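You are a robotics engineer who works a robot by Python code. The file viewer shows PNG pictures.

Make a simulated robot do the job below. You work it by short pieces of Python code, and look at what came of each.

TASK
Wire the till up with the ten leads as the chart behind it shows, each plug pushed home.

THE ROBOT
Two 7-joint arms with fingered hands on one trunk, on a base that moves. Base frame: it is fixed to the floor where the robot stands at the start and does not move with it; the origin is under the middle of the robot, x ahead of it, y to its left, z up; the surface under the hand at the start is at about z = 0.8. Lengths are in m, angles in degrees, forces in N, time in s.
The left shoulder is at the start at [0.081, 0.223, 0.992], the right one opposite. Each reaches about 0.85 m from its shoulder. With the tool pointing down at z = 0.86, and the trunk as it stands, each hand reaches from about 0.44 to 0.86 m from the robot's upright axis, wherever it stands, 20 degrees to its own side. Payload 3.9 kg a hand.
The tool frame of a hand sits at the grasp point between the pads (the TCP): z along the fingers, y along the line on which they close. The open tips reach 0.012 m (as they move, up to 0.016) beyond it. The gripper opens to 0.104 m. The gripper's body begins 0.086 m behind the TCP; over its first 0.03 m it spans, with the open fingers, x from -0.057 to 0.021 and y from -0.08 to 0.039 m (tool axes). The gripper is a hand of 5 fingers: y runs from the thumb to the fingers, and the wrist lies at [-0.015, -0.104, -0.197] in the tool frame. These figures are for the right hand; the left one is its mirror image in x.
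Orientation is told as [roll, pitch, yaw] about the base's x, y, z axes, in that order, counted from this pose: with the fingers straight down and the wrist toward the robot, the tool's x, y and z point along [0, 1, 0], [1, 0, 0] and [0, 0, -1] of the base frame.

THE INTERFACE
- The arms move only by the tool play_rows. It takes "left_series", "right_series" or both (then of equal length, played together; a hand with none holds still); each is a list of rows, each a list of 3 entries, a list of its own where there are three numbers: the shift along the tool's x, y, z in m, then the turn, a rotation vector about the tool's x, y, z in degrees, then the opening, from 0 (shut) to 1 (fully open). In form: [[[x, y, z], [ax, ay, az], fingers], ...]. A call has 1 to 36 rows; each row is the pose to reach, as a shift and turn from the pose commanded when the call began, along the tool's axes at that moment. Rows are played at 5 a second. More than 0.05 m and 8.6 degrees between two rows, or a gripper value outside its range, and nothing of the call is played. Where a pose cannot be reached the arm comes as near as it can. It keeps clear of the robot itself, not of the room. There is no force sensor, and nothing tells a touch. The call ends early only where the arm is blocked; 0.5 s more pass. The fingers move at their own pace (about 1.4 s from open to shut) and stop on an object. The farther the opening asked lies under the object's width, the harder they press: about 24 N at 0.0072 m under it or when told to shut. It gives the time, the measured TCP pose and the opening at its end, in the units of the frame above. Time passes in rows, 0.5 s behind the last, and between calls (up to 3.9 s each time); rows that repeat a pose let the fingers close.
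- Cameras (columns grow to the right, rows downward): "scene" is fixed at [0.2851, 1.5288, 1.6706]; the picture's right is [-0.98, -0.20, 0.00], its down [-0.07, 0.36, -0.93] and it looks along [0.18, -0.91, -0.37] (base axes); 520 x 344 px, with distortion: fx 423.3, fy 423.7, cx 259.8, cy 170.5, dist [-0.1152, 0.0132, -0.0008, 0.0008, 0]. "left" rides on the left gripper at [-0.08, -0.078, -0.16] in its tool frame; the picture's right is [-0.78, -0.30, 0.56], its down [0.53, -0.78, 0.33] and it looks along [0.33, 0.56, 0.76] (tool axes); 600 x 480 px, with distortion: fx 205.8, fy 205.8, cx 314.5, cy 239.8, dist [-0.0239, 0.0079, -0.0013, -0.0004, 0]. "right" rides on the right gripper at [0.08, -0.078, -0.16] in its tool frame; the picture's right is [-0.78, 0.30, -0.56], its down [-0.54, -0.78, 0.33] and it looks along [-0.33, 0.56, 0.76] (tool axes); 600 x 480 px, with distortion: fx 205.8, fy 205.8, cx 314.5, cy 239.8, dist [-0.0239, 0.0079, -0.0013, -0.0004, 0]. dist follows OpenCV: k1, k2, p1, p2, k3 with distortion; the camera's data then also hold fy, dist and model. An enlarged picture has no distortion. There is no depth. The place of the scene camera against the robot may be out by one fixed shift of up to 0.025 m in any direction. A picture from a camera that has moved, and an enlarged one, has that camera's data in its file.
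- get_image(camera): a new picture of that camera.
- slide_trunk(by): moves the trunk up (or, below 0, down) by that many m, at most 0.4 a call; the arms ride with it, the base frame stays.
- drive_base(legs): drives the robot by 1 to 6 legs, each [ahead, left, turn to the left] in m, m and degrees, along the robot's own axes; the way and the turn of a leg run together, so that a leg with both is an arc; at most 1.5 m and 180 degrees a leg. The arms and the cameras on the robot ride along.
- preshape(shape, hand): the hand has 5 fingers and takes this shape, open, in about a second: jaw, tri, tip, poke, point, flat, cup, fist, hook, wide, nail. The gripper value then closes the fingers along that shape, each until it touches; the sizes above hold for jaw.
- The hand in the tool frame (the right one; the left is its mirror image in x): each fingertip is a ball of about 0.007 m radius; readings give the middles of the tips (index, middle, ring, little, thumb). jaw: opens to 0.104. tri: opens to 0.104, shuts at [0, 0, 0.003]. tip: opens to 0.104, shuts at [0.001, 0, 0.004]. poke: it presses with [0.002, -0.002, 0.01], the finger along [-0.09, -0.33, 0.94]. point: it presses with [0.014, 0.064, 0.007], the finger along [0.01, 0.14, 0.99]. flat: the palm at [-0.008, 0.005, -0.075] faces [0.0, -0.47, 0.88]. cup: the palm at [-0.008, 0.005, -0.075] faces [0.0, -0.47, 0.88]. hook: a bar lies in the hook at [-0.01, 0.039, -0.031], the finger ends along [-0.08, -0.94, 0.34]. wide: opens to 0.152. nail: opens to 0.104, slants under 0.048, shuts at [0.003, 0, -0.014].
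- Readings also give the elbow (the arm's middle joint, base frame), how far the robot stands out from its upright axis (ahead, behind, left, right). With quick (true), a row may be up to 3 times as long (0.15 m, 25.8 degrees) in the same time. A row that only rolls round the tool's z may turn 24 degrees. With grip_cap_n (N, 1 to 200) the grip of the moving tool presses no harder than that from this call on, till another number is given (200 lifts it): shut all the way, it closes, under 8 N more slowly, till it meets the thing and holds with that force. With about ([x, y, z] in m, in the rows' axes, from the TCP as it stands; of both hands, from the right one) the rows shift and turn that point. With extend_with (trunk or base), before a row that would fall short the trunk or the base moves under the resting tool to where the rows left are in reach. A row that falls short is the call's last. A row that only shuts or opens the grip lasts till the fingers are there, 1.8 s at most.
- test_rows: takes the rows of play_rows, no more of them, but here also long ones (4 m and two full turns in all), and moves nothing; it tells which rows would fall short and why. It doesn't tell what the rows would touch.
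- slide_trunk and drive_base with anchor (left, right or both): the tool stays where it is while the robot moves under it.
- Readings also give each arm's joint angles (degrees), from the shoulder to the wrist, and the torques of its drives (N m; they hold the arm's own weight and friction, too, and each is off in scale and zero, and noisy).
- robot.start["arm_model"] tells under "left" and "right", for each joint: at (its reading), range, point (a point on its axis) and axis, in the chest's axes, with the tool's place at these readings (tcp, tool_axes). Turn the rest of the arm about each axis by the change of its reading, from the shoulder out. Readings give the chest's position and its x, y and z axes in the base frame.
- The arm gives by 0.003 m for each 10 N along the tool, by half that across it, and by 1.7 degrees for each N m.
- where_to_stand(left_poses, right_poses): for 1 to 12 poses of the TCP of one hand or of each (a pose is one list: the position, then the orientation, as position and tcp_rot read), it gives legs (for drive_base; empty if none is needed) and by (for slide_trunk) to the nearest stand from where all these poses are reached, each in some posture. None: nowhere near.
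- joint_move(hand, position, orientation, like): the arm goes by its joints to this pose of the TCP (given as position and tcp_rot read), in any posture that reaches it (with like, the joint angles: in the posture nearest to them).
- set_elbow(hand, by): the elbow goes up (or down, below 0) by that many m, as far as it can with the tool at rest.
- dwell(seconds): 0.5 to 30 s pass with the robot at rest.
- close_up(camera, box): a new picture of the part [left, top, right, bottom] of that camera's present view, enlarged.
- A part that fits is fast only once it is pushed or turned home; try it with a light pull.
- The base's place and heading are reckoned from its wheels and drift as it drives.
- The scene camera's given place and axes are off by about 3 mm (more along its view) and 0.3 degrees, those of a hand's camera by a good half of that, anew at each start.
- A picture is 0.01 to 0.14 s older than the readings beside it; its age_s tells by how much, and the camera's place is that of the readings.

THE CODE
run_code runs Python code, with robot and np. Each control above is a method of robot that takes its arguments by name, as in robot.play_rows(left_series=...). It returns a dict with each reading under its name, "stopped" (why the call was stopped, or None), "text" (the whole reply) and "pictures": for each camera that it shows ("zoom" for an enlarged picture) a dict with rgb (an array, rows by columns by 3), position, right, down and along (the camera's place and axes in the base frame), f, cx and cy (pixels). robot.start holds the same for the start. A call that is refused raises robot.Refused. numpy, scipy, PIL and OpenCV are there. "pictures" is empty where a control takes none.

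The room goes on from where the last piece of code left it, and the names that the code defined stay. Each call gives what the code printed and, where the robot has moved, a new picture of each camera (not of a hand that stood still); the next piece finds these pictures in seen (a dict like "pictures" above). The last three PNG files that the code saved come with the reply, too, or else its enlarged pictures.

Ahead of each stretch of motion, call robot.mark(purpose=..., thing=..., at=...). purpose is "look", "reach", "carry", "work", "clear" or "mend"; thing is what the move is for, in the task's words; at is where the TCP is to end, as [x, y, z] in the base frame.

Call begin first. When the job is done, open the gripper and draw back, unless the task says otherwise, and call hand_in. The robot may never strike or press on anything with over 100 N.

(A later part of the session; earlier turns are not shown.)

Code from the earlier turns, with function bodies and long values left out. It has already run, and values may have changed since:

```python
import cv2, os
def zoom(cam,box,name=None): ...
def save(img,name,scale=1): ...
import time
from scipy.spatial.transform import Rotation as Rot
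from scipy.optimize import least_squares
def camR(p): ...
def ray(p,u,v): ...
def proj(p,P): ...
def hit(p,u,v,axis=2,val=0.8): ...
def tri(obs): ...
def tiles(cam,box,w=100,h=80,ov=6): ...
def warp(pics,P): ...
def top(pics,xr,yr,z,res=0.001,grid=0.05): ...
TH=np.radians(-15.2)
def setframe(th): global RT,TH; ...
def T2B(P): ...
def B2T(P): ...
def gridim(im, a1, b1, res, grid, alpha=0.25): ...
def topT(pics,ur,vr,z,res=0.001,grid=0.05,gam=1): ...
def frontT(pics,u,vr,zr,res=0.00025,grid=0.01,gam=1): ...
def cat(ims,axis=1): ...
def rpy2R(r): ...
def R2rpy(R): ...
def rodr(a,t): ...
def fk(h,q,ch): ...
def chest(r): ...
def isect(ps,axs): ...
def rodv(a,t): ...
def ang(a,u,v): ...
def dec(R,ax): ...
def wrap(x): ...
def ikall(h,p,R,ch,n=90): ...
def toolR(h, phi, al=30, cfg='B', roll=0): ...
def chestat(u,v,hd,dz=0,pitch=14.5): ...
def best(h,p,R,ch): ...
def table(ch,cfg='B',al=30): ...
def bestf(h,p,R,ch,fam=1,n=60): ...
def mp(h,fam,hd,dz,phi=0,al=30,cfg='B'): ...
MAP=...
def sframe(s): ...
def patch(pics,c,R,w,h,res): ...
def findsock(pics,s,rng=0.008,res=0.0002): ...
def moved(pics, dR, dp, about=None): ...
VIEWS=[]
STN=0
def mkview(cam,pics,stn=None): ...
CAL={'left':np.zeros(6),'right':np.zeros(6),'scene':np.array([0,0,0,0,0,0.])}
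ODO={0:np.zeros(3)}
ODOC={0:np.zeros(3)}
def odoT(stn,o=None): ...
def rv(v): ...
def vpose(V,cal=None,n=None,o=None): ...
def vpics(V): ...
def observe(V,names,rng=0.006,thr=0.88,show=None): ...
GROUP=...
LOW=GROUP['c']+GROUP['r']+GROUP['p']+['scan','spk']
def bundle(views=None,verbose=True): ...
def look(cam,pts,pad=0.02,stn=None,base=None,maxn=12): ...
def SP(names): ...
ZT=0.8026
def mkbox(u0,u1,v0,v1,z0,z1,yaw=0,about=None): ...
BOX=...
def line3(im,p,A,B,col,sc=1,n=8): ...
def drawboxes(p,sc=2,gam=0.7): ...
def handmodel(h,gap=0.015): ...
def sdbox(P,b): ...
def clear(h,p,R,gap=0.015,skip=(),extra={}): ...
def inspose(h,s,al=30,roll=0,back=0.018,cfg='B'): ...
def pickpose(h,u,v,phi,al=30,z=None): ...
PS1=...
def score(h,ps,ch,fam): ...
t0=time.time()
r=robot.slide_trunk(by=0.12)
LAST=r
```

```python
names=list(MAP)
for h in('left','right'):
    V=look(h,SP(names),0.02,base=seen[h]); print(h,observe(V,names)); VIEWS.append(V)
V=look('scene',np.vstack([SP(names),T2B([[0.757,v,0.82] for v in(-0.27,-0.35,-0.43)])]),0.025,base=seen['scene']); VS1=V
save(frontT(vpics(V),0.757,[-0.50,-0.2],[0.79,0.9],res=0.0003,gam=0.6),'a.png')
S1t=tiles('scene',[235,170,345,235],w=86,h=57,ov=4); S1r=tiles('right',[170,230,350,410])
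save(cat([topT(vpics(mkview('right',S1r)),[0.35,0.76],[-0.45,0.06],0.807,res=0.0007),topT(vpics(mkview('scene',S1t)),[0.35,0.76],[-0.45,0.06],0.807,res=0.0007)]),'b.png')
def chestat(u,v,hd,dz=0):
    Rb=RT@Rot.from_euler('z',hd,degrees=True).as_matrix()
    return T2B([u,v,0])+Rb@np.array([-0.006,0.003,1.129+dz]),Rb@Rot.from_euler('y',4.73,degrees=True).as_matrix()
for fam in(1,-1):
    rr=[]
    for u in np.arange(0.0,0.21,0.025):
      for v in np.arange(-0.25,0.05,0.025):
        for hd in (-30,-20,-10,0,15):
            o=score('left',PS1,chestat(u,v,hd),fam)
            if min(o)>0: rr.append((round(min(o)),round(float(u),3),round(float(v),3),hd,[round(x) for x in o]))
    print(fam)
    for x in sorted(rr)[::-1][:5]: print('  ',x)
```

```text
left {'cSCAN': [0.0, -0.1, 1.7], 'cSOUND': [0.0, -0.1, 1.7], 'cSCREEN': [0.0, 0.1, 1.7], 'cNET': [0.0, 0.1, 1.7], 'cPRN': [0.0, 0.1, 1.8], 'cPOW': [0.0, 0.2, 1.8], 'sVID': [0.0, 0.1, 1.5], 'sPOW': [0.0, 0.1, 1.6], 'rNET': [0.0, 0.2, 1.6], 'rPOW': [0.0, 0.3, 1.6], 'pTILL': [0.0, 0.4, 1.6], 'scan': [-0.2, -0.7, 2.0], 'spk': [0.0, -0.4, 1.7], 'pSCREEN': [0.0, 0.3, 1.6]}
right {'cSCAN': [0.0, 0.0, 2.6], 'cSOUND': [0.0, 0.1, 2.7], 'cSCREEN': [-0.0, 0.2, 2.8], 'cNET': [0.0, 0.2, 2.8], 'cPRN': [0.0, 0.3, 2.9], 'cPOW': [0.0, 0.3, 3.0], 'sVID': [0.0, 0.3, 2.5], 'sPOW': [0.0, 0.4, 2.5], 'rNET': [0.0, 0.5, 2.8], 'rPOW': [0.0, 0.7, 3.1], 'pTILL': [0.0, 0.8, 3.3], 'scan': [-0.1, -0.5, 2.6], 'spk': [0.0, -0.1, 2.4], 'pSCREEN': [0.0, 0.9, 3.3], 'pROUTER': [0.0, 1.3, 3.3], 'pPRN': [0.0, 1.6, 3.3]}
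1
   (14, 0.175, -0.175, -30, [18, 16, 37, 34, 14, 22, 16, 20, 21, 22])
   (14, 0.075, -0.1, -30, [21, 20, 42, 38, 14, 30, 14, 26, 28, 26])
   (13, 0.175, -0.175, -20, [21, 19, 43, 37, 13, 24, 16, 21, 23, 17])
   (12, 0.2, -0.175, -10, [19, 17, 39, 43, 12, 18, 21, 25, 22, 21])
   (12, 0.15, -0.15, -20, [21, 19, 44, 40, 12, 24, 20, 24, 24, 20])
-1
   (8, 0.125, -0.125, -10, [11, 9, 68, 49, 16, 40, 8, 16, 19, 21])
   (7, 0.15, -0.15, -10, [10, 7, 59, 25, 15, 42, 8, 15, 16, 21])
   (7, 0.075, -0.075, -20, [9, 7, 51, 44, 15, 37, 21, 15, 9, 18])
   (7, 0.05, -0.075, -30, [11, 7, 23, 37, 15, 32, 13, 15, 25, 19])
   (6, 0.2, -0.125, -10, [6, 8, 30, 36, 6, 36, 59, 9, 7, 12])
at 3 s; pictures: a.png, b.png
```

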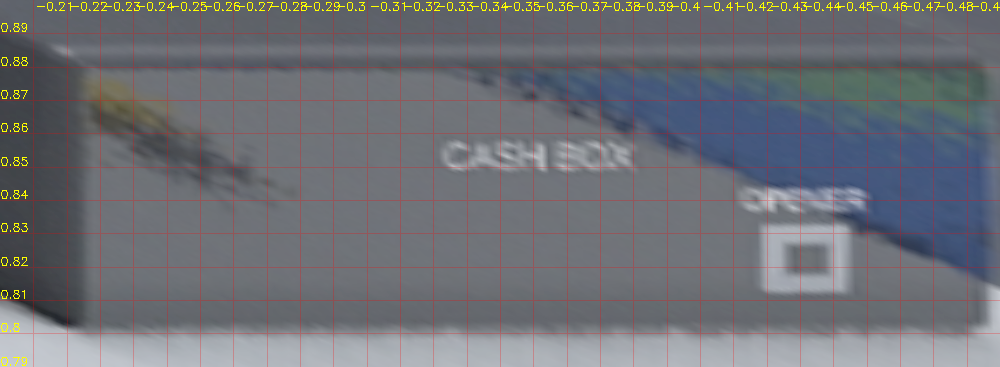

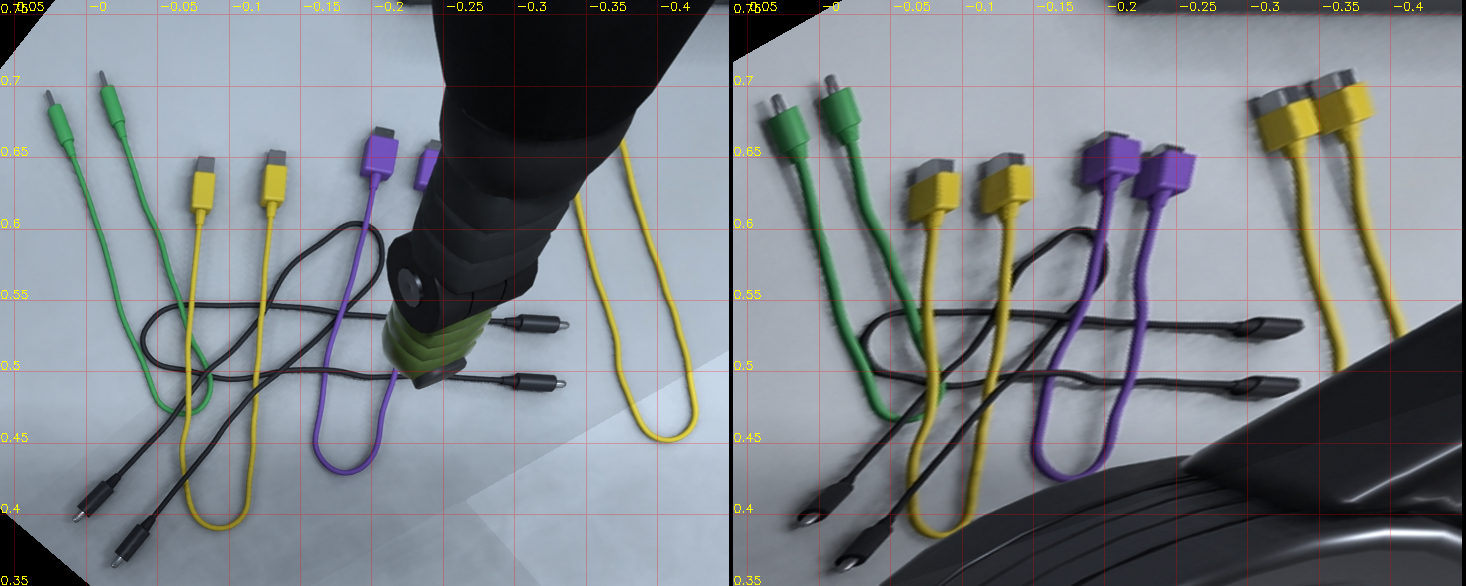

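```python
MAP['cash']=[0.757,-0.432,0.8226,0,'net']; LOW.append('cash')
print(observe(VS1,list(MAP))); VIEWS.append(VS1)
import inspect
SIGP,SIGR=0.0008,0.0025
def bundle(views=None,verbose=True):
    views=[V for V in (VIEWS if views is None else views) if V['obs']]
    names=[s for s in MAP if any(s in V['obs'] for V in views)]; stns=sorted({V['stn'] for V in views if V['cam']!='scene'}-{0})
    hv=[V for V in views if V['cam']!='scene']
    x0=np.concatenate([CAL['left'],CAL['right'],CAL['scene']]+[ODO[s] for s in stns]+[V['n'] for V in hv]+[MAP[s][:3] for s in names]+[[0.0]])
    P0=np.array([MAP[s][:3] for s in names]); idx={s:i for i,s in enumerate(names)}
    def unp(x):
        cal=dict(left=x[:6],right=x[6:12],scene=x[12:18]); k=18
        od={0:np.zeros(3)}
        for s in stns: od[s]=x[k:k+3];k+=3
        ns={}
        for V in hv: ns[id(V)]=x[k:k+6];k+=6
        return cal,od,ns,x[k:-1].reshape(-1,3),x[-1]
    def f(x,det=False):
        cal,od,ns,P,sk=unp(x); PB=T2B(P); r=[]
        for V in views:
            p,R=vpose(V,cal[V['cam']],ns.get(id(V)),od.get(V['stn'])); ks=list(V['obs'])
            d=(PB[[idx[s] for s in ks]]-p)@R; L=np.linalg.norm(d,axis=1)[:,None]; e=(d/L-np.array([V['obs'][s] for s in ks]))
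            if det: V['res']=(np.linalg.norm(e*L,axis=1)*1000).round(2)
            r.append((e*L/(0.00008+0.0001*L*(0.5 if V['cam']=='scene' else 1))).ravel())
        for h in ('left','right'): r+=[cal[h][:3]/0.002,cal[h][3:]/0.003]
        r+=[cal['scene'][:3]/0.02,cal['scene'][3:]/0.005]
        for s in stns: r.append(od[s]/[0.03,0.03,0.03])
        for V in hv: r+=[ns[id(V)][:3]/SIGP,ns[id(V)][3:]/SIGR]
        r.append(((P-P0)/0.03).ravel())
        lo=[idx[s] for s in LOW if s in idx]; r.append((P[lo,2]-P[lo,2].mean())/0.0001)
        for g,ss in GROUP.items():
            ii=[idx[s] for s in ss if s in idx]
            if len(ii)>1:
                Q=P[ii]-P[ii].mean(0); r+=[(Q[:,0]-sk*Q[:,1])/0.0002,Q[:,2]/0.0001]
                if len(ii)>2 and len(ii)==len(ss): r.append(np.diff(Q[:,1],2)/0.0001)
        return np.concatenate(r)
    so=least_squares(f,x0,loss='soft_l1',f_scale=2,x_scale=0.001,max_nfev=25)
    cal,od,ns,P,sk=unp(so.x); f(so.x,True)
    for k in CAL: CAL[k]=cal[k].copy()
    for s in stns: ODO[s]=od[s].copy()
    for V in hv: V['n']=ns[id(V)].copy()
    for s in names: MAP[s][:3]=P[idx[s]].tolist()
    if verbose:
        for k in CAL: print(k,(CAL[k][:3]*1000).round(1),np.degrees(CAL[k][3:]).round(2))
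        for s in stns: print('odo',s,(ODO[s][:2]*1000).round(1),np.degrees(ODO[s][2]).round(2))
        print('skew',np.degrees(sk).round(2),'cost',round(so.cost,1),'maxres',[float(V['res'].max()) for V in views])
        print({s:(np.array(MAP[s][:3])*1000).round(1).tolist() for s in names})
bundle()
for V in VIEWS: print(V['cam'],(V['n'][:3]*1000).round(1),np.degrees(V['n'][3:]).round(2))
for fam,st in((1,(0.085,-0.10,-30)),(-1,(0.06,-0.075,-28))):
    for p,R in PS1:
        b,d=bestf('left',p,R,chestat(*st),fam,180); print(fam,round(d,3),b[0].round(),B2T(b[1]).round(2),round(b[2]))
```

```text
{'cSCAN': [0.0, -0.1, 0.1], 'cSOUND': [0.0, -0.2, 0.1], 'cSCREEN': [0.0, -0.2, 0.1], 'cNET': [0.0, -0.3, 0.0], 'cPRN': [0.0, -0.4, 0.0], 'cPOW': [0.0, -0.4, 0.1], 'sVID': [0.0, 0.1, 0.2], 'sPOW': [0.0, -0.0, 0.2], 'rPOW': [0.0, -0.3, 0.0], 'pTILL': [0.0, -0.2, 0.0], 'scan': [0.0, 0.0, -0.2], 'pSCREEN': [0.0, -0.5, -0.0], 'pROUTER': [0.0, -0.3, 0.0], 'pPRN': [0.0, -0.4, -0.0], 'prPOW': [0.0, -2.3, 0.7]}
left [0.8 0.2 4. ] [ 0.02  0.03 -0.12]
right [ 1.4  0.2 -3.2] [-0.    0.    0.06]
scene [17.9 -5.9  3.9] [ 0.1   0.06 -0.14]
skew 0.02 cost 16.0 maxres [0.08, 0.1, 0.22, 0.05, 0.13, 0.23]
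{'cSCAN': [763.2, 387.6, 822.1], 'cSOUND': [763.1, 343.7, 822.1], 'cSCREEN': [763.1, 299.8, 822.1], 'cNET': [763.1, 255.9, 822.1], 'cPRN': [763.1, 212.0, 822.1], 'cPOW': [763.1, 168.1, 822.1], 'sVID': [832.9, 312.7, 892.0], 'sPOW': [832.9, 242.9, 891.9], 'rNET': [868.5, 84.5, 822.1], 'rPOW': [868.5, 28.7, 822.1], 'pTILL': [848.6, -47.1, 822.1], 'scan': [783.1, 579.1, 822.1], 'spk': [900.5, 506.5, 822.1], 'pSCREEN': [848.6, -91.0, 822.1], 'pROUTER': [848.6, -134.9, 822.1], 'pPRN': [848.6, -178.8, 822.1], 'prDATA': [801.7, -284.1, 904.3], 'prPOW': [801.6, -328.1, 904.3], 'prOPEN': [801.7, -372.1, 904.3]}
left [ 0.4  0.1 -0.3] [-0.05 -0.05  0.02]
right [0.2 0.3 0.8] [ 0.   -0.04 -0.  ]
scene [0. 0. 0.] [0. 0. 0.]
left [-0.2 -0.  -0.2] [-0.    0.02  0.03]
right [-0.4 -0.3 -0.3] [ 0.04  0.03 -0.02]
scene [0. 0. 0.] [0. 0. 0.]
1 0.411 [  98.   68. -122.  106. -133.   93.   -1.] [0.49 0.27 1.12] 22
1 0.418 [  99.   61. -124.  104. -129.   94.    3.] [0.52 0.23 1.13] 21
1 0.51 [ 43. 105. -89.  80.  19.  19. 124.] [0.35 0.38 1.18] 42
1 0.477 [ 36. 110. -89.  89.  45.  19.  99.] [0.34 0.38 1.21] 37
1 0.298 [  3. 118. -69. 131. 145.  42.  15.] [0.38 0.33 1.26] 19
1 0.474 [   2.  101.  -37.   90. -134.   56.  -21.] [0.4  0.35 1.18] 30
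1 0.604 [ 23.  91. -65.  41. -80.  19. -99.] [0.4  0.36 1.12] 56
1 0.428 [  99.   73. -121.  102. -135.   89.   -9.] [0.48 0.29 1.12] 26
1 0.558 [  94.   32. -119.   63. -117.   88.  -11.] [0.55 0.07 1.12] 27
1 0.429 [  93.   79. -113.  102. -139.   87.  -15.] [0.45 0.32 1.12] 25
-1 0.444 [  57.   60.  -68.   98.   31. -105.  161.] [0.45 0.28 1.02] 10
-1 0.454 [  62.   55.  -73.   95.   32. -108.  164.] [0.47 0.25 1.02] 7
-1 0.513 [  92.  101. -117.   79.  133.  -20.   -2.] [0.3  0.42 1.12] 30
-1 0.478 [  10.  108.  -64.   89. -122.  -17.  -88.] [0.34 0.39 1.21] 39
-1 0.306 [  72.  110. -109.  130.    6.  -36.  136.] [0.26 0.43 1.16] 36
-1 0.489 [  0.  62.  12.  86.  17. -82. 121.] [0.34 0.36 0.98] 33
-1 0.606 [  7.  71.  14.  40.  44. -43.  74.] [0.36 0.37 1.02] 72
-1 0.46 [ 61.  64. -69.  94.  33. -99. 156.] [0.45 0.3  1.04] 16
-1 0.598 [ 60.   1.   1.  44. -46. -92. 122.] [ 0.44 -0.02  0.96] 23
-1 0.457 [ 52.  69. -60.  95.  31. -95. 153.] [0.43 0.33 1.04] 19
at 3 s; pictures: none, as the robot has not moved
```

```python
AL=35
PS1=[pickpose('left',*a,al=AL) for a in [(0.717,0.13,0),(0.717,0.09,0),(0.70,0.338,-76),(0.66,0.328,-76),(0.567,0.188,-64)]]+[inspose('left',s,AL) for s in ['cSCAN','scan','cPOW','pTILL','cPRN']]
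rr=[]
for u in np.arange(0.0,0.21,0.02):
  for v in np.arange(-0.2,0.0,0.02):
    for hd in (-30,-20,-10,0):
        o=score('left',PS1,chestat(u,v,hd),-1)
        if min(o)>0: rr.append((round(min(o)),round(float(u),3),round(float(v),3),hd,[round(x) for x in o]))
for x in sorted(rr)[::-1][:8]: print('  ',x)
print(clear('left',*PS1[0],0.018)[:3])
S,N=handmodel('left'); p,R=PS1[0]; z=(p+S[:,:3]@R.T)[:,2]-S[:,3]-ZT
print({n:round(float(min(z[i] for i in range(len(N)) if N[i]==n))*1000,1) for n in set(N)})
```

```text
(8, 0.2, -0.12, 0, [8, 11, 61, 47, 11, 36, 46, 10, 12, 14])
   (8, 0.2, -0.16, 0, [9, 8, 64, 54, 16, 41, 17, 14, 11, 20])
   (8, 0.18, -0.12, -10, [9, 9, 14, 18, 10, 38, 52, 10, 8, 15])
   (8, 0.1, -0.02, -20, [8, 9, 39, 44, 8, 29, 65, 8, 9, 11])
   (8, 0.08, -0.1, -20, [11, 8, 51, 21, 18, 40, 12, 15, 22, 19])
   (7, 0.2, -0.14, 0, [7, 10, 65, 55, 13, 38, 32, 12, 11, 17])
   (7, 0.18, -0.08, 0, [7, 8, 58, 48, 10, 32, 59, 9, 15, 12])
   (7, 0.18, -0.1, -10, [9, 10, 15, 20, 7, 35, 66, 7, 8, 13])
[(0.5, 'table', 'index'), (36.4, 'comp', 'index'), (133.1, 'stand', 'index')]
{'palm2': 43.8, 'palm1': 76.6, 'cam': 146.6, 'wrist': 76.6, 'ring': 14.0, 'index': 0.5, 'thumb': 0.7, 'mid': 17.7, 'lit': 8.7}
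at 3 s; pictures: none, as the robot has not moved
```

```python
from scipy.ndimage import gaussian_filter1d
from scipy.spatial.transform import Slerp
CMD={}; GRIP={'left':1.0,'right':1.0}
def rdpose(h,r=None):
    r=LAST if r is None else r
    return np.array(r[h+'_position'],float),rpy2R(r[h+'_tcp_rot'])
def sync(h=None):
    for k in ([h] if h else ['left','right']): CMD[k]=rdpose(k)
def O2W(p,R=None):
    Ro,to=odoT(STN); return (Ro@p+to) if R is None else (Ro@p+to,Ro@R)
def W2O(p,R=None):
    Ro,to=odoT(STN); return (Ro.T@(p-to)) if R is None else (Ro.T@(p-to),Ro.T@R)
def cur(h): return O2W(*CMD[h])
def drive(u,v,hd):
    global LAST,STN
    x,y,a=LAST['robot x, y, heading']; p,R=O2W(np.array([x,y,0]),Rot.from_euler('z',a,degrees=True).as_matrix())
    a=np.arctan2(R[1,0],R[0,0]); d=R.T@(T2B([u,v,0])-p); th=np.radians(wrap(np.degrees(TH-a)+hd))
    Vm=np.eye(2) if abs(th)<1e-4 else np.array([[np.sin(th),np.cos(th)-1],[1-np.cos(th),np.sin(th)]])/th
    l=np.linalg.solve(Vm,d[:2]); leg=[round(float(l[0]),4),round(float(l[1]),4),round(float(np.degrees(th)),2)]
    r=robot.drive_base(legs=[leg]); LAST=r
    Ro,to=odoT(STN); o=ODO[STN]; STN+=1; x,y,a=r['robot x, y, heading']; c=np.array([x,y,0.]); ODOC[STN]=c; t=Ro@c+to-c; ODO[STN]=np.array([t[0],t[1],o[2]])
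    sync(); print('leg',leg,'stopped',r['stopped'],'base now',B2T(O2W(c)).round(4),round(a+np.degrees(o[2]-TH),2))
    return r
def smoothpath(wps,blend=0.02,vmax=0.042,wmax=7.8,acc=4,vend=None):
    """wps: (p,R,g) list starting at the present pose; returns row poses"""
    P=[];Q=[];G=[];ds=0.001
    for (p0,R0_,g0),(p1,R1,g1) in zip(wps[:-1],wps[1:]):
        w=Rot.from_matrix(R1@R0_.T).as_rotvec(); L=max(np.linalg.norm(p1-p0),np.degrees(np.linalg.norm(w))/wmax*vmax,1e-3)
        t=np.linspace(0,1,max(2,int(L/ds)),endpoint=False)
        P.append(p0+t[:,None]*(p1-p0)); Q.append((Rot.from_rotvec(t[:,None]*w)*Rot.from_matrix(R0_)).as_quat()); G.append(g0+t*(g1-g0))
    P=np.vstack(P+[wps[-1][0]]);Q=np.vstack(Q+[Rot.from_matrix(wps[-1][1]).as_quat()]);G=np.concatenate(G+[[wps[-1][2]]])
    for i in range(1,len(Q)):
        if Q[i]@Q[i-1]<0: Q[i]*=-1
    X=np.column_stack([P,Q,G])
    if len(wps)>2 and blend>0:
        sg=blend/ds/2; k=min(len(X)-1,int(4*sg)+1); Y=np.vstack([2*X[0]-X[k:0:-1],X,2*X[-1]-X[-2:-k-2:-1]]); X=gaussian_filter1d(Y,sg,axis=0,mode='nearest')[k:-k]
    Rs=Rot.from_quat(X[:,3:7]); dl=np.maximum(np.maximum(np.linalg.norm(np.diff(X[:,:3],axis=0),axis=1),np.degrees((Rs[1:]*Rs[:-1].inv()).magnitude())/wmax*vmax),1e-7)
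    s=np.concatenate([[0],np.cumsum(dl)]); L=s[-1]
    for n in range(1,400):
        i=np.arange(n)+0.5; v=np.minimum(1,np.minimum(i/acc+0.1,(n-i)/(acc*1.25)+0.05))
        if v.sum()*vmax>=L: break
    si=np.cumsum(v)/v.sum()*L; Y=np.column_stack([np.interp(si,s,X[:,j]) for j in range(8)])
    out=[(y[:3],Rot.from_quat(y[3:7]).as_matrix(),float(np.clip(y[7],0,1))) for y in Y]; out[-1]=wps[-1]
    return out
def torows(start,poses):
    p0,R0_=start
    return [[(R0_.T@(p-p0)).round(5).tolist(),np.degrees(Rot.from_matrix(R0_.T@R).as_rotvec()).round(3).tolist(),round(float(g),4)] for p,R,g in poses]
def plan(h,wps,**k):
    w=[cur(h)+(GRIP[h],)]
    for x in wps: w.append((np.array(x[0],float),w[-1][1] if x[1] is None else x[1],w[-1][2] if len(x)<3 or x[2] is None else x[2]))
    return smoothpath(w,**k)
def check(h,poses,extra={}):
    c=[(clear(h,p,R,g*0.104 if g>0.05 else 0.015,extra=extra)[0],i) for i,(p,R,g) in enumerate(poses)]
    t=robot.test_rows(**{h+'_series':torows(cur(h),poses[:36] if len(poses)<=36 else [poses[i] for i in np.linspace(0,len(poses)-1,36).round().astype(int)])})
    print(len(poses),'rows; min clear',min(c),'|',t['text'][:400]); return t
def status(h):
    p,R=rdpose(h); e=B2T(p-CMD[h][0])*1000; w=B2T(np.degrees(Rot.from_matrix(R@CMD[h][1].T).as_rotvec())); ft=np.array(LAST[h+'_fingertips'])*1000
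    print(h,'t',LAST['t'],'at',(B2T(O2W(p))*1000).round(1),'err',e.round(1),w.round(1),'gap',round(LAST[h+'_finger_gap']*1000,1),'idx',ft[0].round(1),'th',ft[4].round(1),'q',np.round(LAST[h+'_joint angles']).astype(int).tolist(),('STOPPED '+str(LAST['stopped'])) if LAST['stopped'] else '')
def play(h,poses,quiet=False,**k):
    global LAST
    while poses:
        ch=poses[:36]; poses=poses[36:]
        r=robot.play_rows(**{h+'_series':torows(cur(h),ch)},**k); LAST=r
        CMD[h]=W2O(*ch[-1][:2]); GRIP[h]=ch[-1][2]
        if r['stopped']:
            status(h); print(r['text'][:600]); sync(h); raise RuntimeError('stopped')
    if not quiet: status(h)
    return r
def mark(purpose,thing,p): robot.mark(purpose=purpose,thing=thing,at=[round(float(x),3) for x in W2O(np.array(p))])
sync()
mark('reach','plug of the blue scanner lead',T2B([0.717,0.13,0.85]))
r=drive(0.08,-0.09,-22); print(r['text'])
```

```text
leg [0.0838, -0.0856, -37.0] stopped None base now [ 0.0741 -0.0871  0.    ] -21.4
t: 5.6
left_position: [0.606, -0.1584, 1.2085]
left_tcp_rot: [-0.1, 0.2, -36.7]
left_finger_gap: 0.1037
left_shape: tip
left_fingertips: [[-0.0012, 0.0576, 0.0023], [0.0088, -0.0039, -0.0471], [0.0244, -0.0069, -0.055], [0.0364, -0.0078, -0.0617], [0.0, -0.0604, 0.0023]]
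left_joint angles: [102.2, 47.4, -43.2, 97.0, 72.0, -115.2, 37.5]
left_joint torques: [12.81, -1.67, 5.43, -0.7, -0.43, 0.49, -0.04]
left_elbow: [0.5327, 0.1018, 1.1706]
right_position: [0.3134, -0.4883, 1.2612]
right_tcp_rot: [-0.2, 0.1, -36.6]
right_finger_gap: 0.1035
right_shape: jaw
right_fingertips: [[0.0062, 0.0587, 0.0025], [-0.0114, 0.0594, 0.004], [-0.0276, 0.0593, -0.0003], [-0.0435, 0.0565, -0.0188], [-0.0001, -0.0595, 0.0022]]
right_joint angles: [124.0, 34.5, -63.3, 95.1, -94.6, 112.8, -121.9]
right_joint torques: [12.95, -0.95, 4.92, -0.56, -0.48, -0.14, 0.13]
right_elbow: [0.0367, -0.5818, 1.2692]
trunk travel left (down, up): [-0.243, 0.148]
robot x, y, heading: [0.0488, -0.1034, -36.5]
stands out: [0.545, 0.396, 0.536, 0.471]
chest position: [0.0479, -0.1012, 1.1275]
chest axes: [[0.7991, -0.5957, -0.0819], [0.5976, 0.8018, -0.0003], [0.0658, -0.0487, 0.9966]]
at 6 s; pictures: scene, right, left
```

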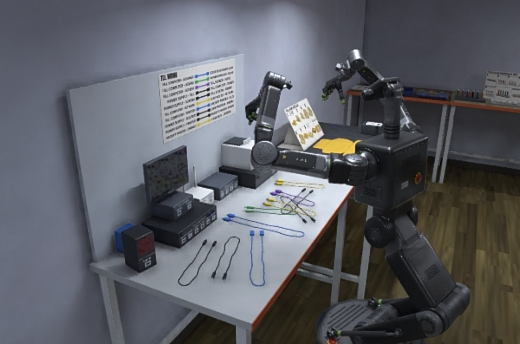

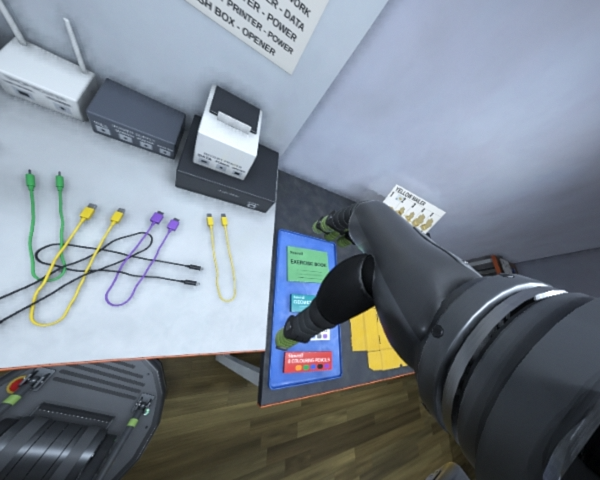

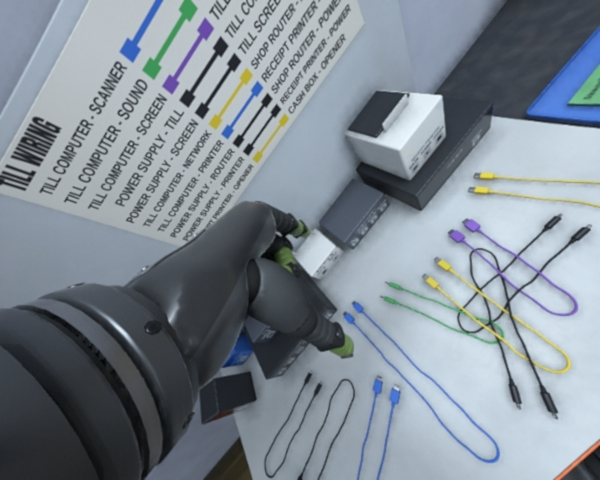

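```python
def register(V,odo=False,wt=None,sp=None,sr=None):
    ks=list(V['obs'])
    if not ks: return None
    PB=SP(ks); D=np.array([V['obs'][s] for s in ks]); o0=ODO[V['stn']].copy(); W=np.array([(wt or {}).get(s,1) for s in ks])[:,None]
    def f(x):
        p,R=vpose(V,None,x[:6],o0+x[6:] if odo else o0); d=(PB-p)@R; L=np.linalg.norm(d,axis=1)[:,None]; e=(d/L-D)*L; V['res']=(np.linalg.norm(e,axis=1)*1000).round(2)
        return np.concatenate([(W*e/0.00015).ravel(),x[:3]/(sp or SIGP),x[3:6]/(sr or SIGR),x[6:]/0.02])
    so=least_squares(f,np.zeros(9),x_scale=0.001,loss='soft_l1',f_scale=2); f(so.x); V['n']=so.x[:6]
    if odo: ODO[V['stn']]=o0+so.x[6:]
    return (V['n'][:3]*1000).round(1).tolist(),np.degrees(V['n'][3:]).round(2).tolist(),float(V['res'].max())
names=list(MAP); show=[]
VR=look('right',SP(names),0.02,base=seen['right']); print(observe(VR,names,rng=0.012,show=show)); print(register(VR,True),ODO[STN])
VL=look('left',SP(names),0.02,base=seen['left']); print(observe(VL,names,rng=0.008,show=show))
VS2=look('scene',SP(names),0.02,base=seen['scene']); print(observe(VS2,names,rng=0.008))
save(cat([cat(show[:12]),cat(show[12:])],0),'a.png')
```

```text
{'rNET': [0.0, 0.2, 2.3], 'rPOW': [0.0, 0.2, 2.2], 'pTILL': [0.0, 0.1, 2.2], 'pSCREEN': [0.0, 0.1, 2.3], 'pROUTER': [0.0, 0.2, 2.2], 'pPRN': [0.0, 0.3, 2.3], 'prDATA': [0.0, 5.6, 1.3], 'prPOW': [0.0, 5.6, 1.3], 'prOPEN': [0.0, 5.6, 1.4], 'cash': [-0.0, -8.4, 5.5]}
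([-0.0, -0.0, -5.3], [1.82, 0.19, 0.02], 10.55) [-0.00349177 -0.02997301  0.01961556]
{}
{'cSCAN': [0.0, -0.0, -0.4], 'cSOUND': [0.0, -0.0, -0.3], 'cSCREEN': [0.0, -0.1, -0.3], 'cNET': [0.0, -0.1, -0.3], 'cPRN': [0.0, -0.1, -0.3], 'cPOW': [0.0, -0.1, -0.2], 'sVID': [0.0, 0.2, -0.2], 'sPOW': [0.0, 0.0, -0.1], 'rPOW': [0.0, -0.2, -0.1], 'pTILL': [0.0, 0.2, -0.3], 'scan': [0.0, 0.0, -0.2], 'pSCREEN': [0.0, 0.3, -0.2], 'pROUTER': [0.0, 0.2, -0.2], 'pPRN': [0.0, 0.2, -0.2], 'cash': [0.0, -5.7, 1.2]}
at 6 s; pictures: a.png
```

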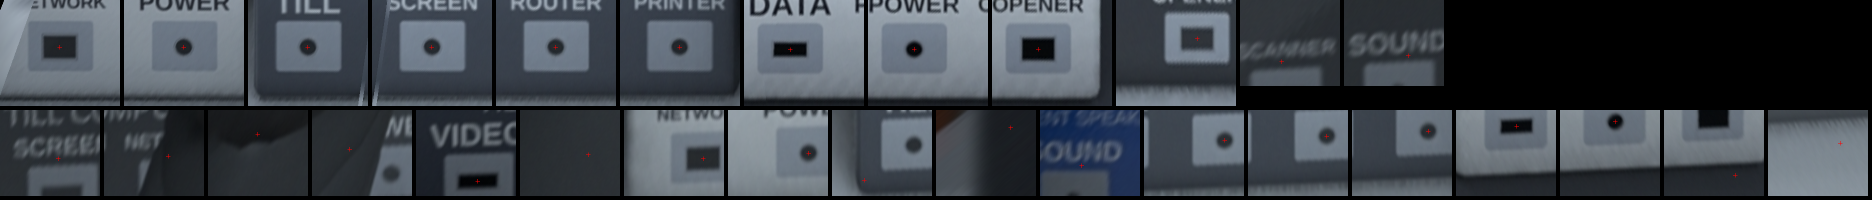

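```python
ODO[1]=np.zeros(3); VR['n']=np.zeros(6); show=[]
VL=look('left',SP(names),0.02,base=seen['left']); print(observe(VL,names,rng=0.01,show=show))
VIEWS+=[VR,VL,VS2]; bundle()
for V in VIEWS: print(V['cam'],(V['n'][:3]*1000).round(1),np.degrees(V['n'][3:]).round(2))
```

```text
{'cSCAN': [0.0, 9.0, -9.2], 'cSOUND': [0.0, 7.9, -8.6], 'cSCREEN': [0.0, 6.9, -8.0], 'sVID': [0.0, 6.0, -5.4], 'rNET': [-0.0, 3.3, -4.0], 'rPOW': [0.0, 2.8, -3.5], 'pTILL': [0.0, 2.2, -2.9], 'spk': [0.0, 9.2, -6.9], 'pSCREEN': [0.0, 2.0, -2.5], 'pROUTER': [0.0, 1.9, -2.0], 'pPRN': [0.0, 1.9, -1.6], 'prDATA': [0.0, 4.6, -2.9], 'prPOW': [0.0, 4.6, -2.5], 'prOPEN': [0.0, 4.6, -2.0], 'cash': [-0.0, -4.1, 5.1]}
left [ 0.6 -0.   4.1] [ 0.05  0.03 -0.11]
right [ 1.4  0.4 -3.2] [0.01 0.01 0.01]
scene [16.4 -5.8  2.6] [ 0.11  0.09 -0.17]
odo 1 [1.3 0.9] -0.24
skew 0.02 cost 27.0 maxres [0.09, 0.1, 0.2, 0.05, 0.13, 0.23, 0.08, 0.07, 0.24]
{'cSCAN': [763.9, 387.8, 821.5], 'cSOUND': [763.9, 343.8, 821.5], 'cSCREEN': [763.8, 299.9, 821.5], 'cNET': [763.8, 255.9, 821.5], 'cPRN': [763.8, 212.0, 821.5], 'cPOW': [763.8, 168.0, 821.5], 'sVID': [833.8, 312.8, 891.4], 'sPOW': [833.8, 242.9, 891.4], 'rNET': [869.4, 84.3, 821.5], 'rPOW': [869.3, 28.4, 821.5], 'pTILL': [849.5, -47.5, 821.5], 'scan': [783.9, 579.5, 821.5], 'spk': [901.4, 506.8, 821.5], 'pSCREEN': [849.5, -91.5, 821.5], 'pROUTER': [849.5, -135.4, 821.5], 'pPRN': [849.4, -179.4, 821.5], 'prDATA': [799.7, -279.5, 906.2], 'prPOW': [799.6, -323.4, 906.2], 'prOPEN': [799.8, -367.3, 906.2], 'cash': [759.7, -443.0, 821.5]}
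left [ 0.3  0.2 -0.3] [-0.06 -0.02  0.03]
right [0.3 0.1 0.9] [ 0.02 -0.05 -0.04]
scene [0. 0. 0.] [0. 0. 0.]
left [-0.4  0.1 -0.1] [-0.02  0.04  0.05]
right [-0.3 -0.4 -0. ] [ 0.06  0.02 -0.06]
scene [0. 0. 0.] [0. 0. 0.]
right [-0.1  0.3 -0.4] [-0.04  0.05  0.12]
left [ 0.1 -0.3  0. ] [-0.01 -0.05 -0.04]
scene [0. 0. 0.] [0. 0. 0.]
at 6 s; pictures: 129_zoom.png, 130_zoom.png, 131_zoom.png
```

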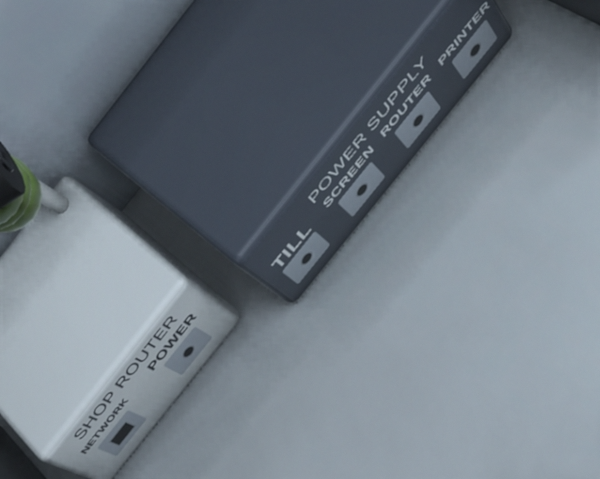

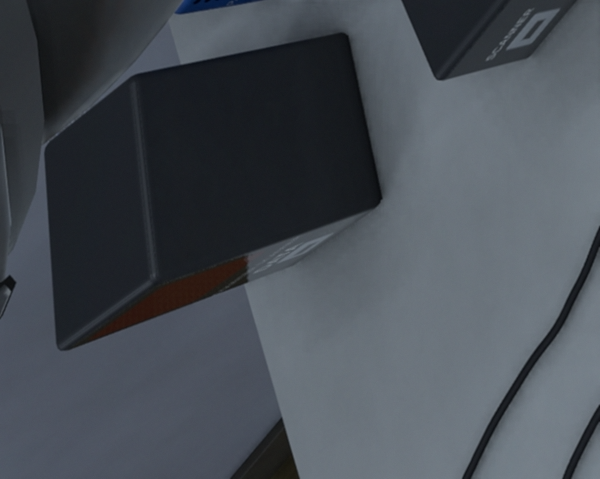

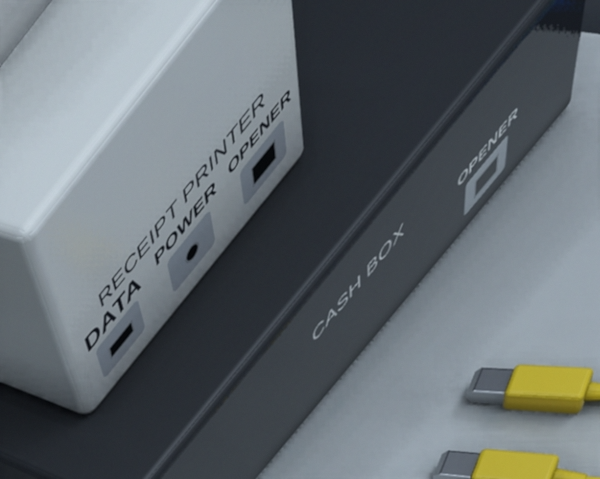

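```python
from scipy.spatial import ConvexHull
# dims: body L,W,H ; nose L,W,H (m)
DIM={'usb':[0.026,0.0175,0.011,0.010,0.012,0.0045],'net':[0.024,0.0145,0.013,0.012,0.0117,0.008],'hdmi':[0.026,0.021,0.011,0.009,0.014,0.0045],'bar':[0.026,0.012,0.012,0.010,0.0055,0.0055],'aud':[0.026,0.010,0.010,0.012,0.0035,0.0035]}
RB=0.0015
def ring(x,r,n=40): a=np.linspace(0,2*np.pi,n,endpoint=False); return np.column_stack([np.full(n,x),r*np.cos(a),r*np.sin(a)])
def rect(x,w,h): return np.array([[x,i*w/2,j*h/2] for i in(-1,1) for j in(-1,1)])
def parts(kind,d=None):
    L,W,H,l,w,h=DIM[kind] if d is None else d
    if kind in('bar','aud'):
        body=(np.vstack([ring(0,W/2),ring(-L,W/2)]),0.0)
        nose=(np.vstack([ring(0,w/2,24)]+[ring(l-w/2+w/2*np.sin(a),max(w/2*np.cos(a),1e-5),24) for a in np.linspace(0,np.pi/2,5)]),0.0)
    else:
        body=(np.vstack([rect(-RB,W-2*RB,H-2*RB),rect(-L+RB,W-2*RB,H-2*RB)]),RB)
        nose=(np.vstack([rect(0,w,h),rect(l-CH[0],w,h),rect(l,w-2*CH[1],h-2*CH[1])]),0.0)
    boot=(np.vstack([ring(-L,0.0036,16),ring(-L-0.011,0.0025,16),ring(-L-0.02,0.002,16)]),0.0)
    return [body,nose,boot]
CH=[0.0015,0.0006]
def sil(vs,r,C,step=0.0006):
    """silhouette samples of a convex part (local frame) seen from C: vertex indices, weights, normals"""
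    a=vs.mean(0)-C; a/=np.linalg.norm(a); e1=np.cross(a,[0.3,0.5,0.81]); e1/=np.linalg.norm(e1); e2=np.cross(a,e1)
    D=vs-C; q=np.column_stack([D@e1,D@e2])/(D@a)[:,None]; hv=ConvexHull(q*1000).vertices; A=hv;B=np.roll(hv,-1)
    n=np.cross(D[A],D[B]); n/=np.linalg.norm(n,axis=1)[:,None]+1e-18; n*=np.sign(((vs[A]+vs[B])/2-vs.mean(0)).reshape(-1,3)[:,None,:]@n[:,:,None])[:,0]
    Ls=np.linalg.norm(np.cross(vs[B]-vs[A],a),axis=1); s=np.concatenate([[0],np.cumsum(Ls)]); t=np.arange(step/2,s[-1],step); k=np.searchsorted(s,t)-1
    return A[k],B[k],(t-s[k])/Ls[k],n[k]
def rayhit(eq,r,C,X):
    """entry parameter of rays C->X into convex part with plane equations eq; inf if missed"""
    D=X-C; den=D@eq[:,:3].T; num=-(eq[:,:3]@C+eq[:,3]-r)
    with np.errstate(divide='ignore',invalid='ignore'): t=num/den
    t0=np.where(den<0,t,-np.inf).max(1); t1=np.where(den>0,t,np.inf).min(1)
    return np.where(t0<t1,t0,np.inf)
def sphit(S,C,X):
    if S is None or len(S)==0: return np.zeros(len(X),bool)
    D=X-C; L=np.linalg.norm(D,axis=1); U=D/L[:,None]; Q=S[:,:3]-C; t=U@Q.T; d2=(Q**2).sum(1)-t*t
    return ((d2<S[:,3]**2)&(t<L[:,None]+0.004)&(t>0.03)).any(1)
def sample(pics,P):
    out=np.full(P.shape[:2]+(3,),np.nan,np.float32); done=np.zeros(P.shape[0],bool)
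    for p in sorted(pics,key=lambda p:-p['f']):
        if p['f']<0.5*max(q['f'] for q in pics): continue
        uv=proj(p,P).astype(np.float32); H,W=p['rgb'].shape[:2]
        ok=((uv[...,0]>1)&(uv[...,0]<W-2)&(uv[...,1]>1)&(uv[...,1]<H-2)).all(1)&~done
        if ok.any():
            out[ok]=cv2.remap(p['rgb'].astype(np.float32),uv[ok][...,0],uv[ok][...,1],cv2.INTER_CUBIC); done|=ok
    return out,done
def feat(c,kind,part):
    c=255*(np.clip(c,1,255)/255)**0.6; m=c.mean(-1,keepdims=True)
    if part==0 and kind!='bar': return np.concatenate([0.25*m,(c-m)*1.5],-1)
    return np.concatenate([m,(c-m)*0.7],-1)
def edges(pics,kind,p,R,rng,occ=None,d=None,useparts=(0,1)):
    C=R.T@(pics[0]['position']-p); PT=parts(kind,d); eqs=[ConvexHull(v).equations for v,r in PT]; out=[]
    px=np.linalg.norm(C)/max(q['f'] for q in pics)
    for k in useparts:
        vs,r=PT[k]; A,B,t,n=sil(vs,r,C,max(0.0004,px*0.8)); X=vs[A]*(1-t)[:,None]+vs[B]*t[:,None]+r*n; ok=np.ones(len(X),bool)
        for j in range(3):
            if j==k: continue
            for off in (0.0003,max(0.0008,1.5*px)):
                th=rayhit(eqs[j],PT[j][1],C,X+off*n); ok&=~(th<(np.inf if (j==2 or k==1) else 1.0))
        XW=X@R.T+p; nW=n@R.T; ok&=~sphit(occ,pics[0]['position'],XW)
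        st=px/4; m=int((rng+3*px)/st); ts=np.arange(-m,m+1)*st; tang=np.cross(nW,XW-pics[0]['position']); tang/=np.linalg.norm(tang,axis=1)[:,None]
        acc=0
        for o in(-1,0,1):
            c,dn=sample(pics,(XW+tang*o*min(px,0.0003))[:,None,:]+ts[None,:,None]*nW[:,None,:]); ok&=dn; acc=acc+np.nan_to_num(c)/3
        g=np.linalg.norm(gaussian_filter1d(feat(acc,kind,k),2.5,axis=1,order=1,mode='nearest'),axis=-1)*4
        sc=g*np.exp(-0.5*(ts/(rng*1.0))**2); sc[:,np.abs(ts)>rng+px*0.5]=0
        pk=(g>=np.roll(g,1,1))&(g>=np.roll(g,-1,1)); sc*=pk; i=np.clip(sc.argmax(1),1,len(ts)-2); ii=np.arange(len(i)); g0,g1,g2=g[ii,i-1],g[ii,i],g[ii,i+1]
        dt=ts[i]+st*np.clip(0.5*(g0-g2)/(g0-2*g1+g2-1e-9),-1,1); ok&=(sc.max(1)>0)&(g1>2.0)
        w=np.clip(g1/8,0.25,1)/(0.00006+0.22*px)
        out.append(dict(k=k,A=A[ok],B=B[ok],t=t[ok],n=nW[ok],Y=(XW+dt[:,None]*nW)[ok],w=w[ok],X=XW[ok]))
    return out
def fitplug(views,kind,p,R,rngs=(0.003,0.002,0.0012,0.0008,0.0006),sp=0.004,sr=(0.15,0.15,0.15),occ=None,dims=False,useparts=(0,1),prior=None):
    p0,R0_=(p.copy(),R.copy()) if prior is None else prior; d=np.array(DIM[kind]); d0=d.copy(); rnd=kind in('bar','aud')
    for rng in rngs:
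        E=[edges(v,kind,p,R,max(rng,1.2*np.linalg.norm(v[0]['position']-p)/max(q['f'] for q in v)),occ,d,useparts) for v in views]
        def f(x,det=False):
            pp=p+x[:3]; RR=R@rv(x[3:6]); dd=d+(x[6:] if dims else 0); PT=parts(kind,dd); r=[]
            for Ev in E:
                for e in Ev:
                    vs,rad=PT[e['k']]; X=(vs[e['A']]*(1-e['t'])[:,None]+vs[e['B']]*e['t'][:,None])@RR.T+pp
                    e['r']=((X-e['Y'])*e['n']).sum(1)+rad; z=e['r']*e['w']; c=max(1.5,rng*1500); r.append(0.5*np.sign(z)*c*np.sqrt(np.log1p((z/c)**2)))
            r+=[R0_.T@(pp-p0)/sp,Rot.from_matrix(R0_.T@RR).as_rotvec()/np.array([0.01 if rnd else sr[0],sr[1],sr[2]])]
            if dims: r.append((dd-d0)/0.001)
            return np.concatenate(r)
        so=least_squares(f,np.zeros(12 if dims else 6),x_scale=np.array([1e-3]*3+[0.03]*3+[1e-3]*(6 if dims else 0)),max_nfev=15); f(so.x)
        p=p+so.x[:3]; R=R@rv(so.x[3:6])
        if dims: d=d+so.x[6:]
    sd=np.sqrt(np.diag(np.linalg.inv(so.jac.T@so.jac)))
    st=[(int(sum(len(e['r']) for e in Ev)),round(float(np.median(np.abs(np.concatenate([e['r'] for e in Ev]+[[0]]))))*1000,2)) for Ev in E]
    return dict(p=p,R=R,d=d,E=E,sd=sd,st=st,kind=kind,views=views)
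def viewcrop(pics,c,size=0.056,n=336,up=np.array([0,0,1.])):
    a=c-pics[0]['position']; a/=np.linalg.norm(a); rt=np.cross(a,up); rt/=np.linalg.norm(rt); dn=np.cross(a,rt)
    s=(np.arange(n)-(n-1)/2)*size/n; P=c+s[None,:,None]*rt+s[:,None,None]*dn
    cam=dict(position=pics[0]['position'],right=rt,down=dn,along=a,f=np.linalg.norm(c-pics[0]['position'])*n/size,cx=(n-1)/2,cy=(n-1)/2)
    im=warp(pics,P); return np.ascontiguousarray((255*(im/255.)**0.7).astype(np.uint8)),cam
def dots(im,cam,X,col,r=0):
    for u,v in proj(cam,np.atleast_2d(X)):
        if np.isfinite(u): cv2.circle(im,(int(round(u)),int(round(v))),r,col,-1)
def showfit(F,size=0.056,n=336,c=None,extra=None):
    out=[];p,R=F['p'],F['R']
    for v,Ev in zip(F['views'],F['E']):
        cc=p-R[:,0]*0.006 if c is None else c; a=cc-v[0]['position']; a/=np.linalg.norm(a)
        im,cam=viewcrop(v,cc,size,n,up=np.array([0,0,1.]) if a[2]>-0.75 else RT[:,0]); C=R.T@(v[0]['position']-p)
        for vs,r in parts(F['kind'],F['d'])[:2]:
            A,B,t,nn=sil(vs,r,C,0.0008); dots(im,cam,(vs[A]*(1-t)[:,None]+vs[B]*t[:,None]+r*nn)@R.T+p,(255,0,0))
        for e in Ev: dots(im,cam,e['Y'],(255,255,0))
        if extra is not None: dots(im,cam,extra,(0,255,255),1)
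        out.append(im)
    return cat(out)
def ypr(R): return Rot.from_matrix(RT.T@R).as_euler('ZYX',degrees=True)
def plugat(kind,u,v,phi):
    R=RT@Rot.from_euler('z',phi,degrees=True).as_matrix()
    return T2B([u,v,ZT+DIM[kind][2]/2])+R[:,0]*DIM[kind][0]/2,R
def rep(F): print(F['kind'],(B2T(F['p'])*1000).round(1),'ypr',ypr(F['R']).round(1),'sd',(F['sd'][:3]*1000).round(2),np.degrees(F['sd'][3:6]).round(1),F['st'],(F['d']*1000).round(1))
ZT=0.8015
PLG={'B2a':('usb',0.719,0.129,0),'B2b':('usb',0.7195,0.089,0),'B1a':('usb',0.567,0.186,-64),'B1b':('usb',0.529,0.167,-64),'K1a':('bar',0.698,0.337,-76),'K1b':('bar',0.659,0.327,-76),'Ga':('aud',0.673,0.018,19),'Gb':('aud',0.686,-0.019,19),'Y1a':('net',0.624,-0.082,-3),'Y1b':('net',0.629,-0.131,-3),'Pa':('hdmi',0.649,-0.206,-9),'Pb':('hdmi',0.643,-0.245,-9),'Y2a':('net',0.683,-0.33,15),'Y2b':('net',0.692,-0.37,15)}
pts=np.array([T2B([a[1],a[2],0.807]) for a in PLG.values()])
def addtiles(V,pts,pad=0.035): V['pics']=look(V['cam'],pts,pad,base=V['pics'][-1],maxn=16)['pics'][:-1]+V['pics']
for V in (VL,VR,VS2): addtiles(V,pts)
ims=[]
for n in ['B2a','B1a','K1a']:
    a=PLG[n]; F=fitplug([vpics(V) for V in (VIEWS[0],VIEWS[1],VL,VS2)],a[0],*plugat(*a),dims=True); rep(F); ims.append(showfit(F,n=280))
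save(cat(ims,0),'a.png')
```

```text
usb [735.  129.6 802.8] ypr [0.9 0.7 0.7] sd [0.05 0.03 0.06] [0.4 0.3 0.1] [(210, 0.05), (211, 0.04), (231, 0.05), (148, 0.07)] [25.5 17.4 10.8  8.7 11.8  4.4]
usb [573.3 175.5 802.9] ypr [-62.7   0.6  -0.7] sd [0.04 0.05 0.08] [0.6 0.3 0.1] [(232, 0.04), (211, 0.05), (210, 0.1), (127, 0.2)] [25.6 17.3 10.9  9.1 12.2  3.7]
bar [703.7 324.3 803.8] ypr [-76.8  -0.9  -0. ] sd [0.08 0.06 0.12] [0.6 0.5 0.3] [(208, 0.07), (176, 0.15), (161, 0.08), (110, 0.15)] [25.5 11.4 12.   8.4  1.4  5.5]
at 6 s; pictures: a.png
```

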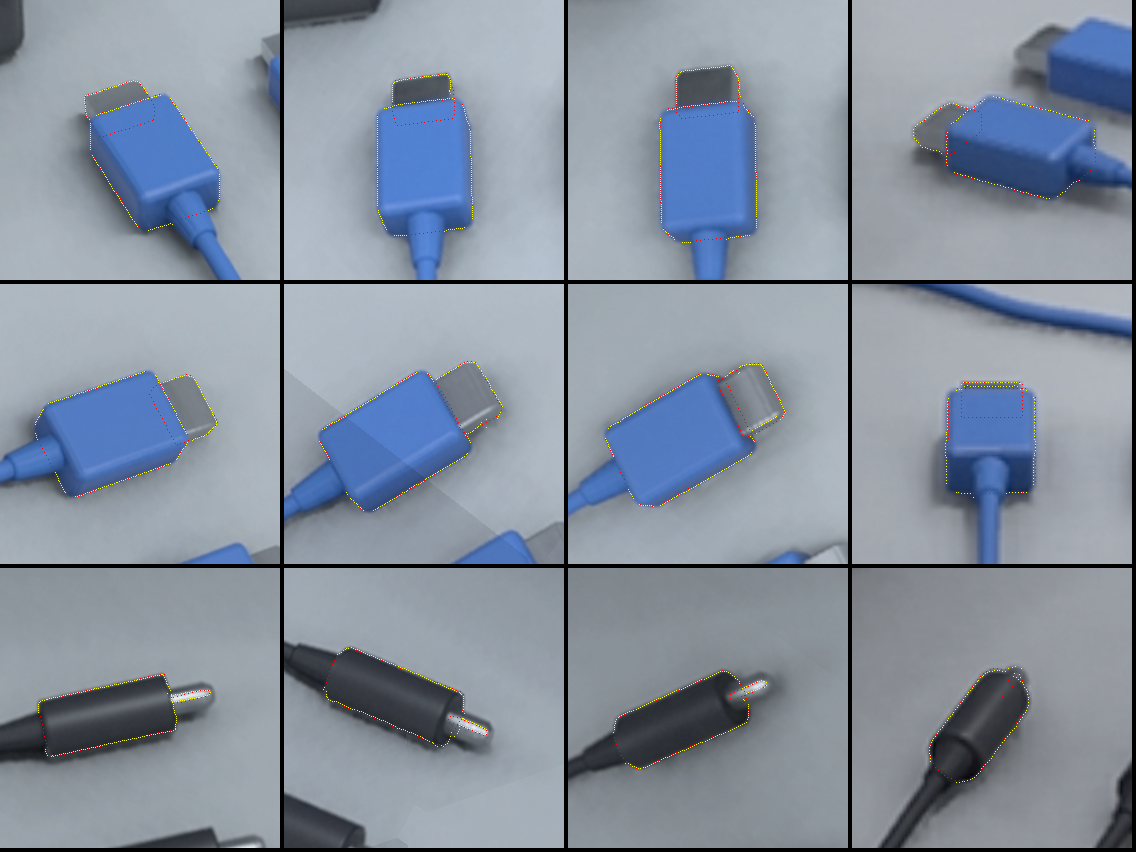

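```python
ZT=0.7977; BOX['table']=mkbox(0.325,1.0,-0.53,0.655,0.74,ZT)
DIM['usb']=[0.0257,0.0175,0.0109,0.009,0.012,0.0045]; DIM['bar']=[0.0257,0.0117,0.0117,0.0095,0.0055,0.0055]; CH=[0.002,0.0008]
ims=[]
for n in ['Ga','Y1a','Y2a','Pa']:
    a=PLG[n]; F=fitplug([vpics(V) for V in ((VIEWS[1],) if n in('Ga','Y1a') else ())+(VR,VL,VS2)],a[0],*plugat(*a),dims=True,rngs=(0.004,0.003,0.002,0.0012,0.0008,0.0006)); rep(F); ims.append(showfit(F,n=280))
save(cat(ims,0),'a.png')
```

```text
aud [685.9  21.  802.7] ypr [21.2  0.   0.1] sd [0.05 0.02 0.05] [0.6 0.2 0.1] [(208, 0.08), (162, 0.09), (225, 0.07), (151, 0.07)] [25.4 10.5 10.  13.7  3.5  3.5]
net [638.4 -84.7 803.5] ypr [-6.1  2.7 -0.9] sd [0.05 0.03 0.06] [0.4 0.3 0.1] [(203, 0.13), (209, 0.08), (236, 0.08), (153, 0.16)] [25.4 14.4 12.4 12.7 12.1  6.8]
net [ 699.5 -326.   803.1] ypr [15.   3.7  1.6] sd [0.13 0.16 0.19] [1.5 0.8 0.6] [(111, 0.13), (136, 0.11), (92, 0.24)] [25.3 13.9 13.2  2.2 12.   5.9]
hdmi [ 663.1 -210.2  803. ] ypr [-11.8   4.7   0.2] sd [0.05 0.04 0.08] [0.4 0.4 0.1] [(224, 0.06), (245, 0.06), (136, 0.14)] [25.4 20.5 11.8  9.1 14.1  4. ]
at 6 s; pictures: a.png
```

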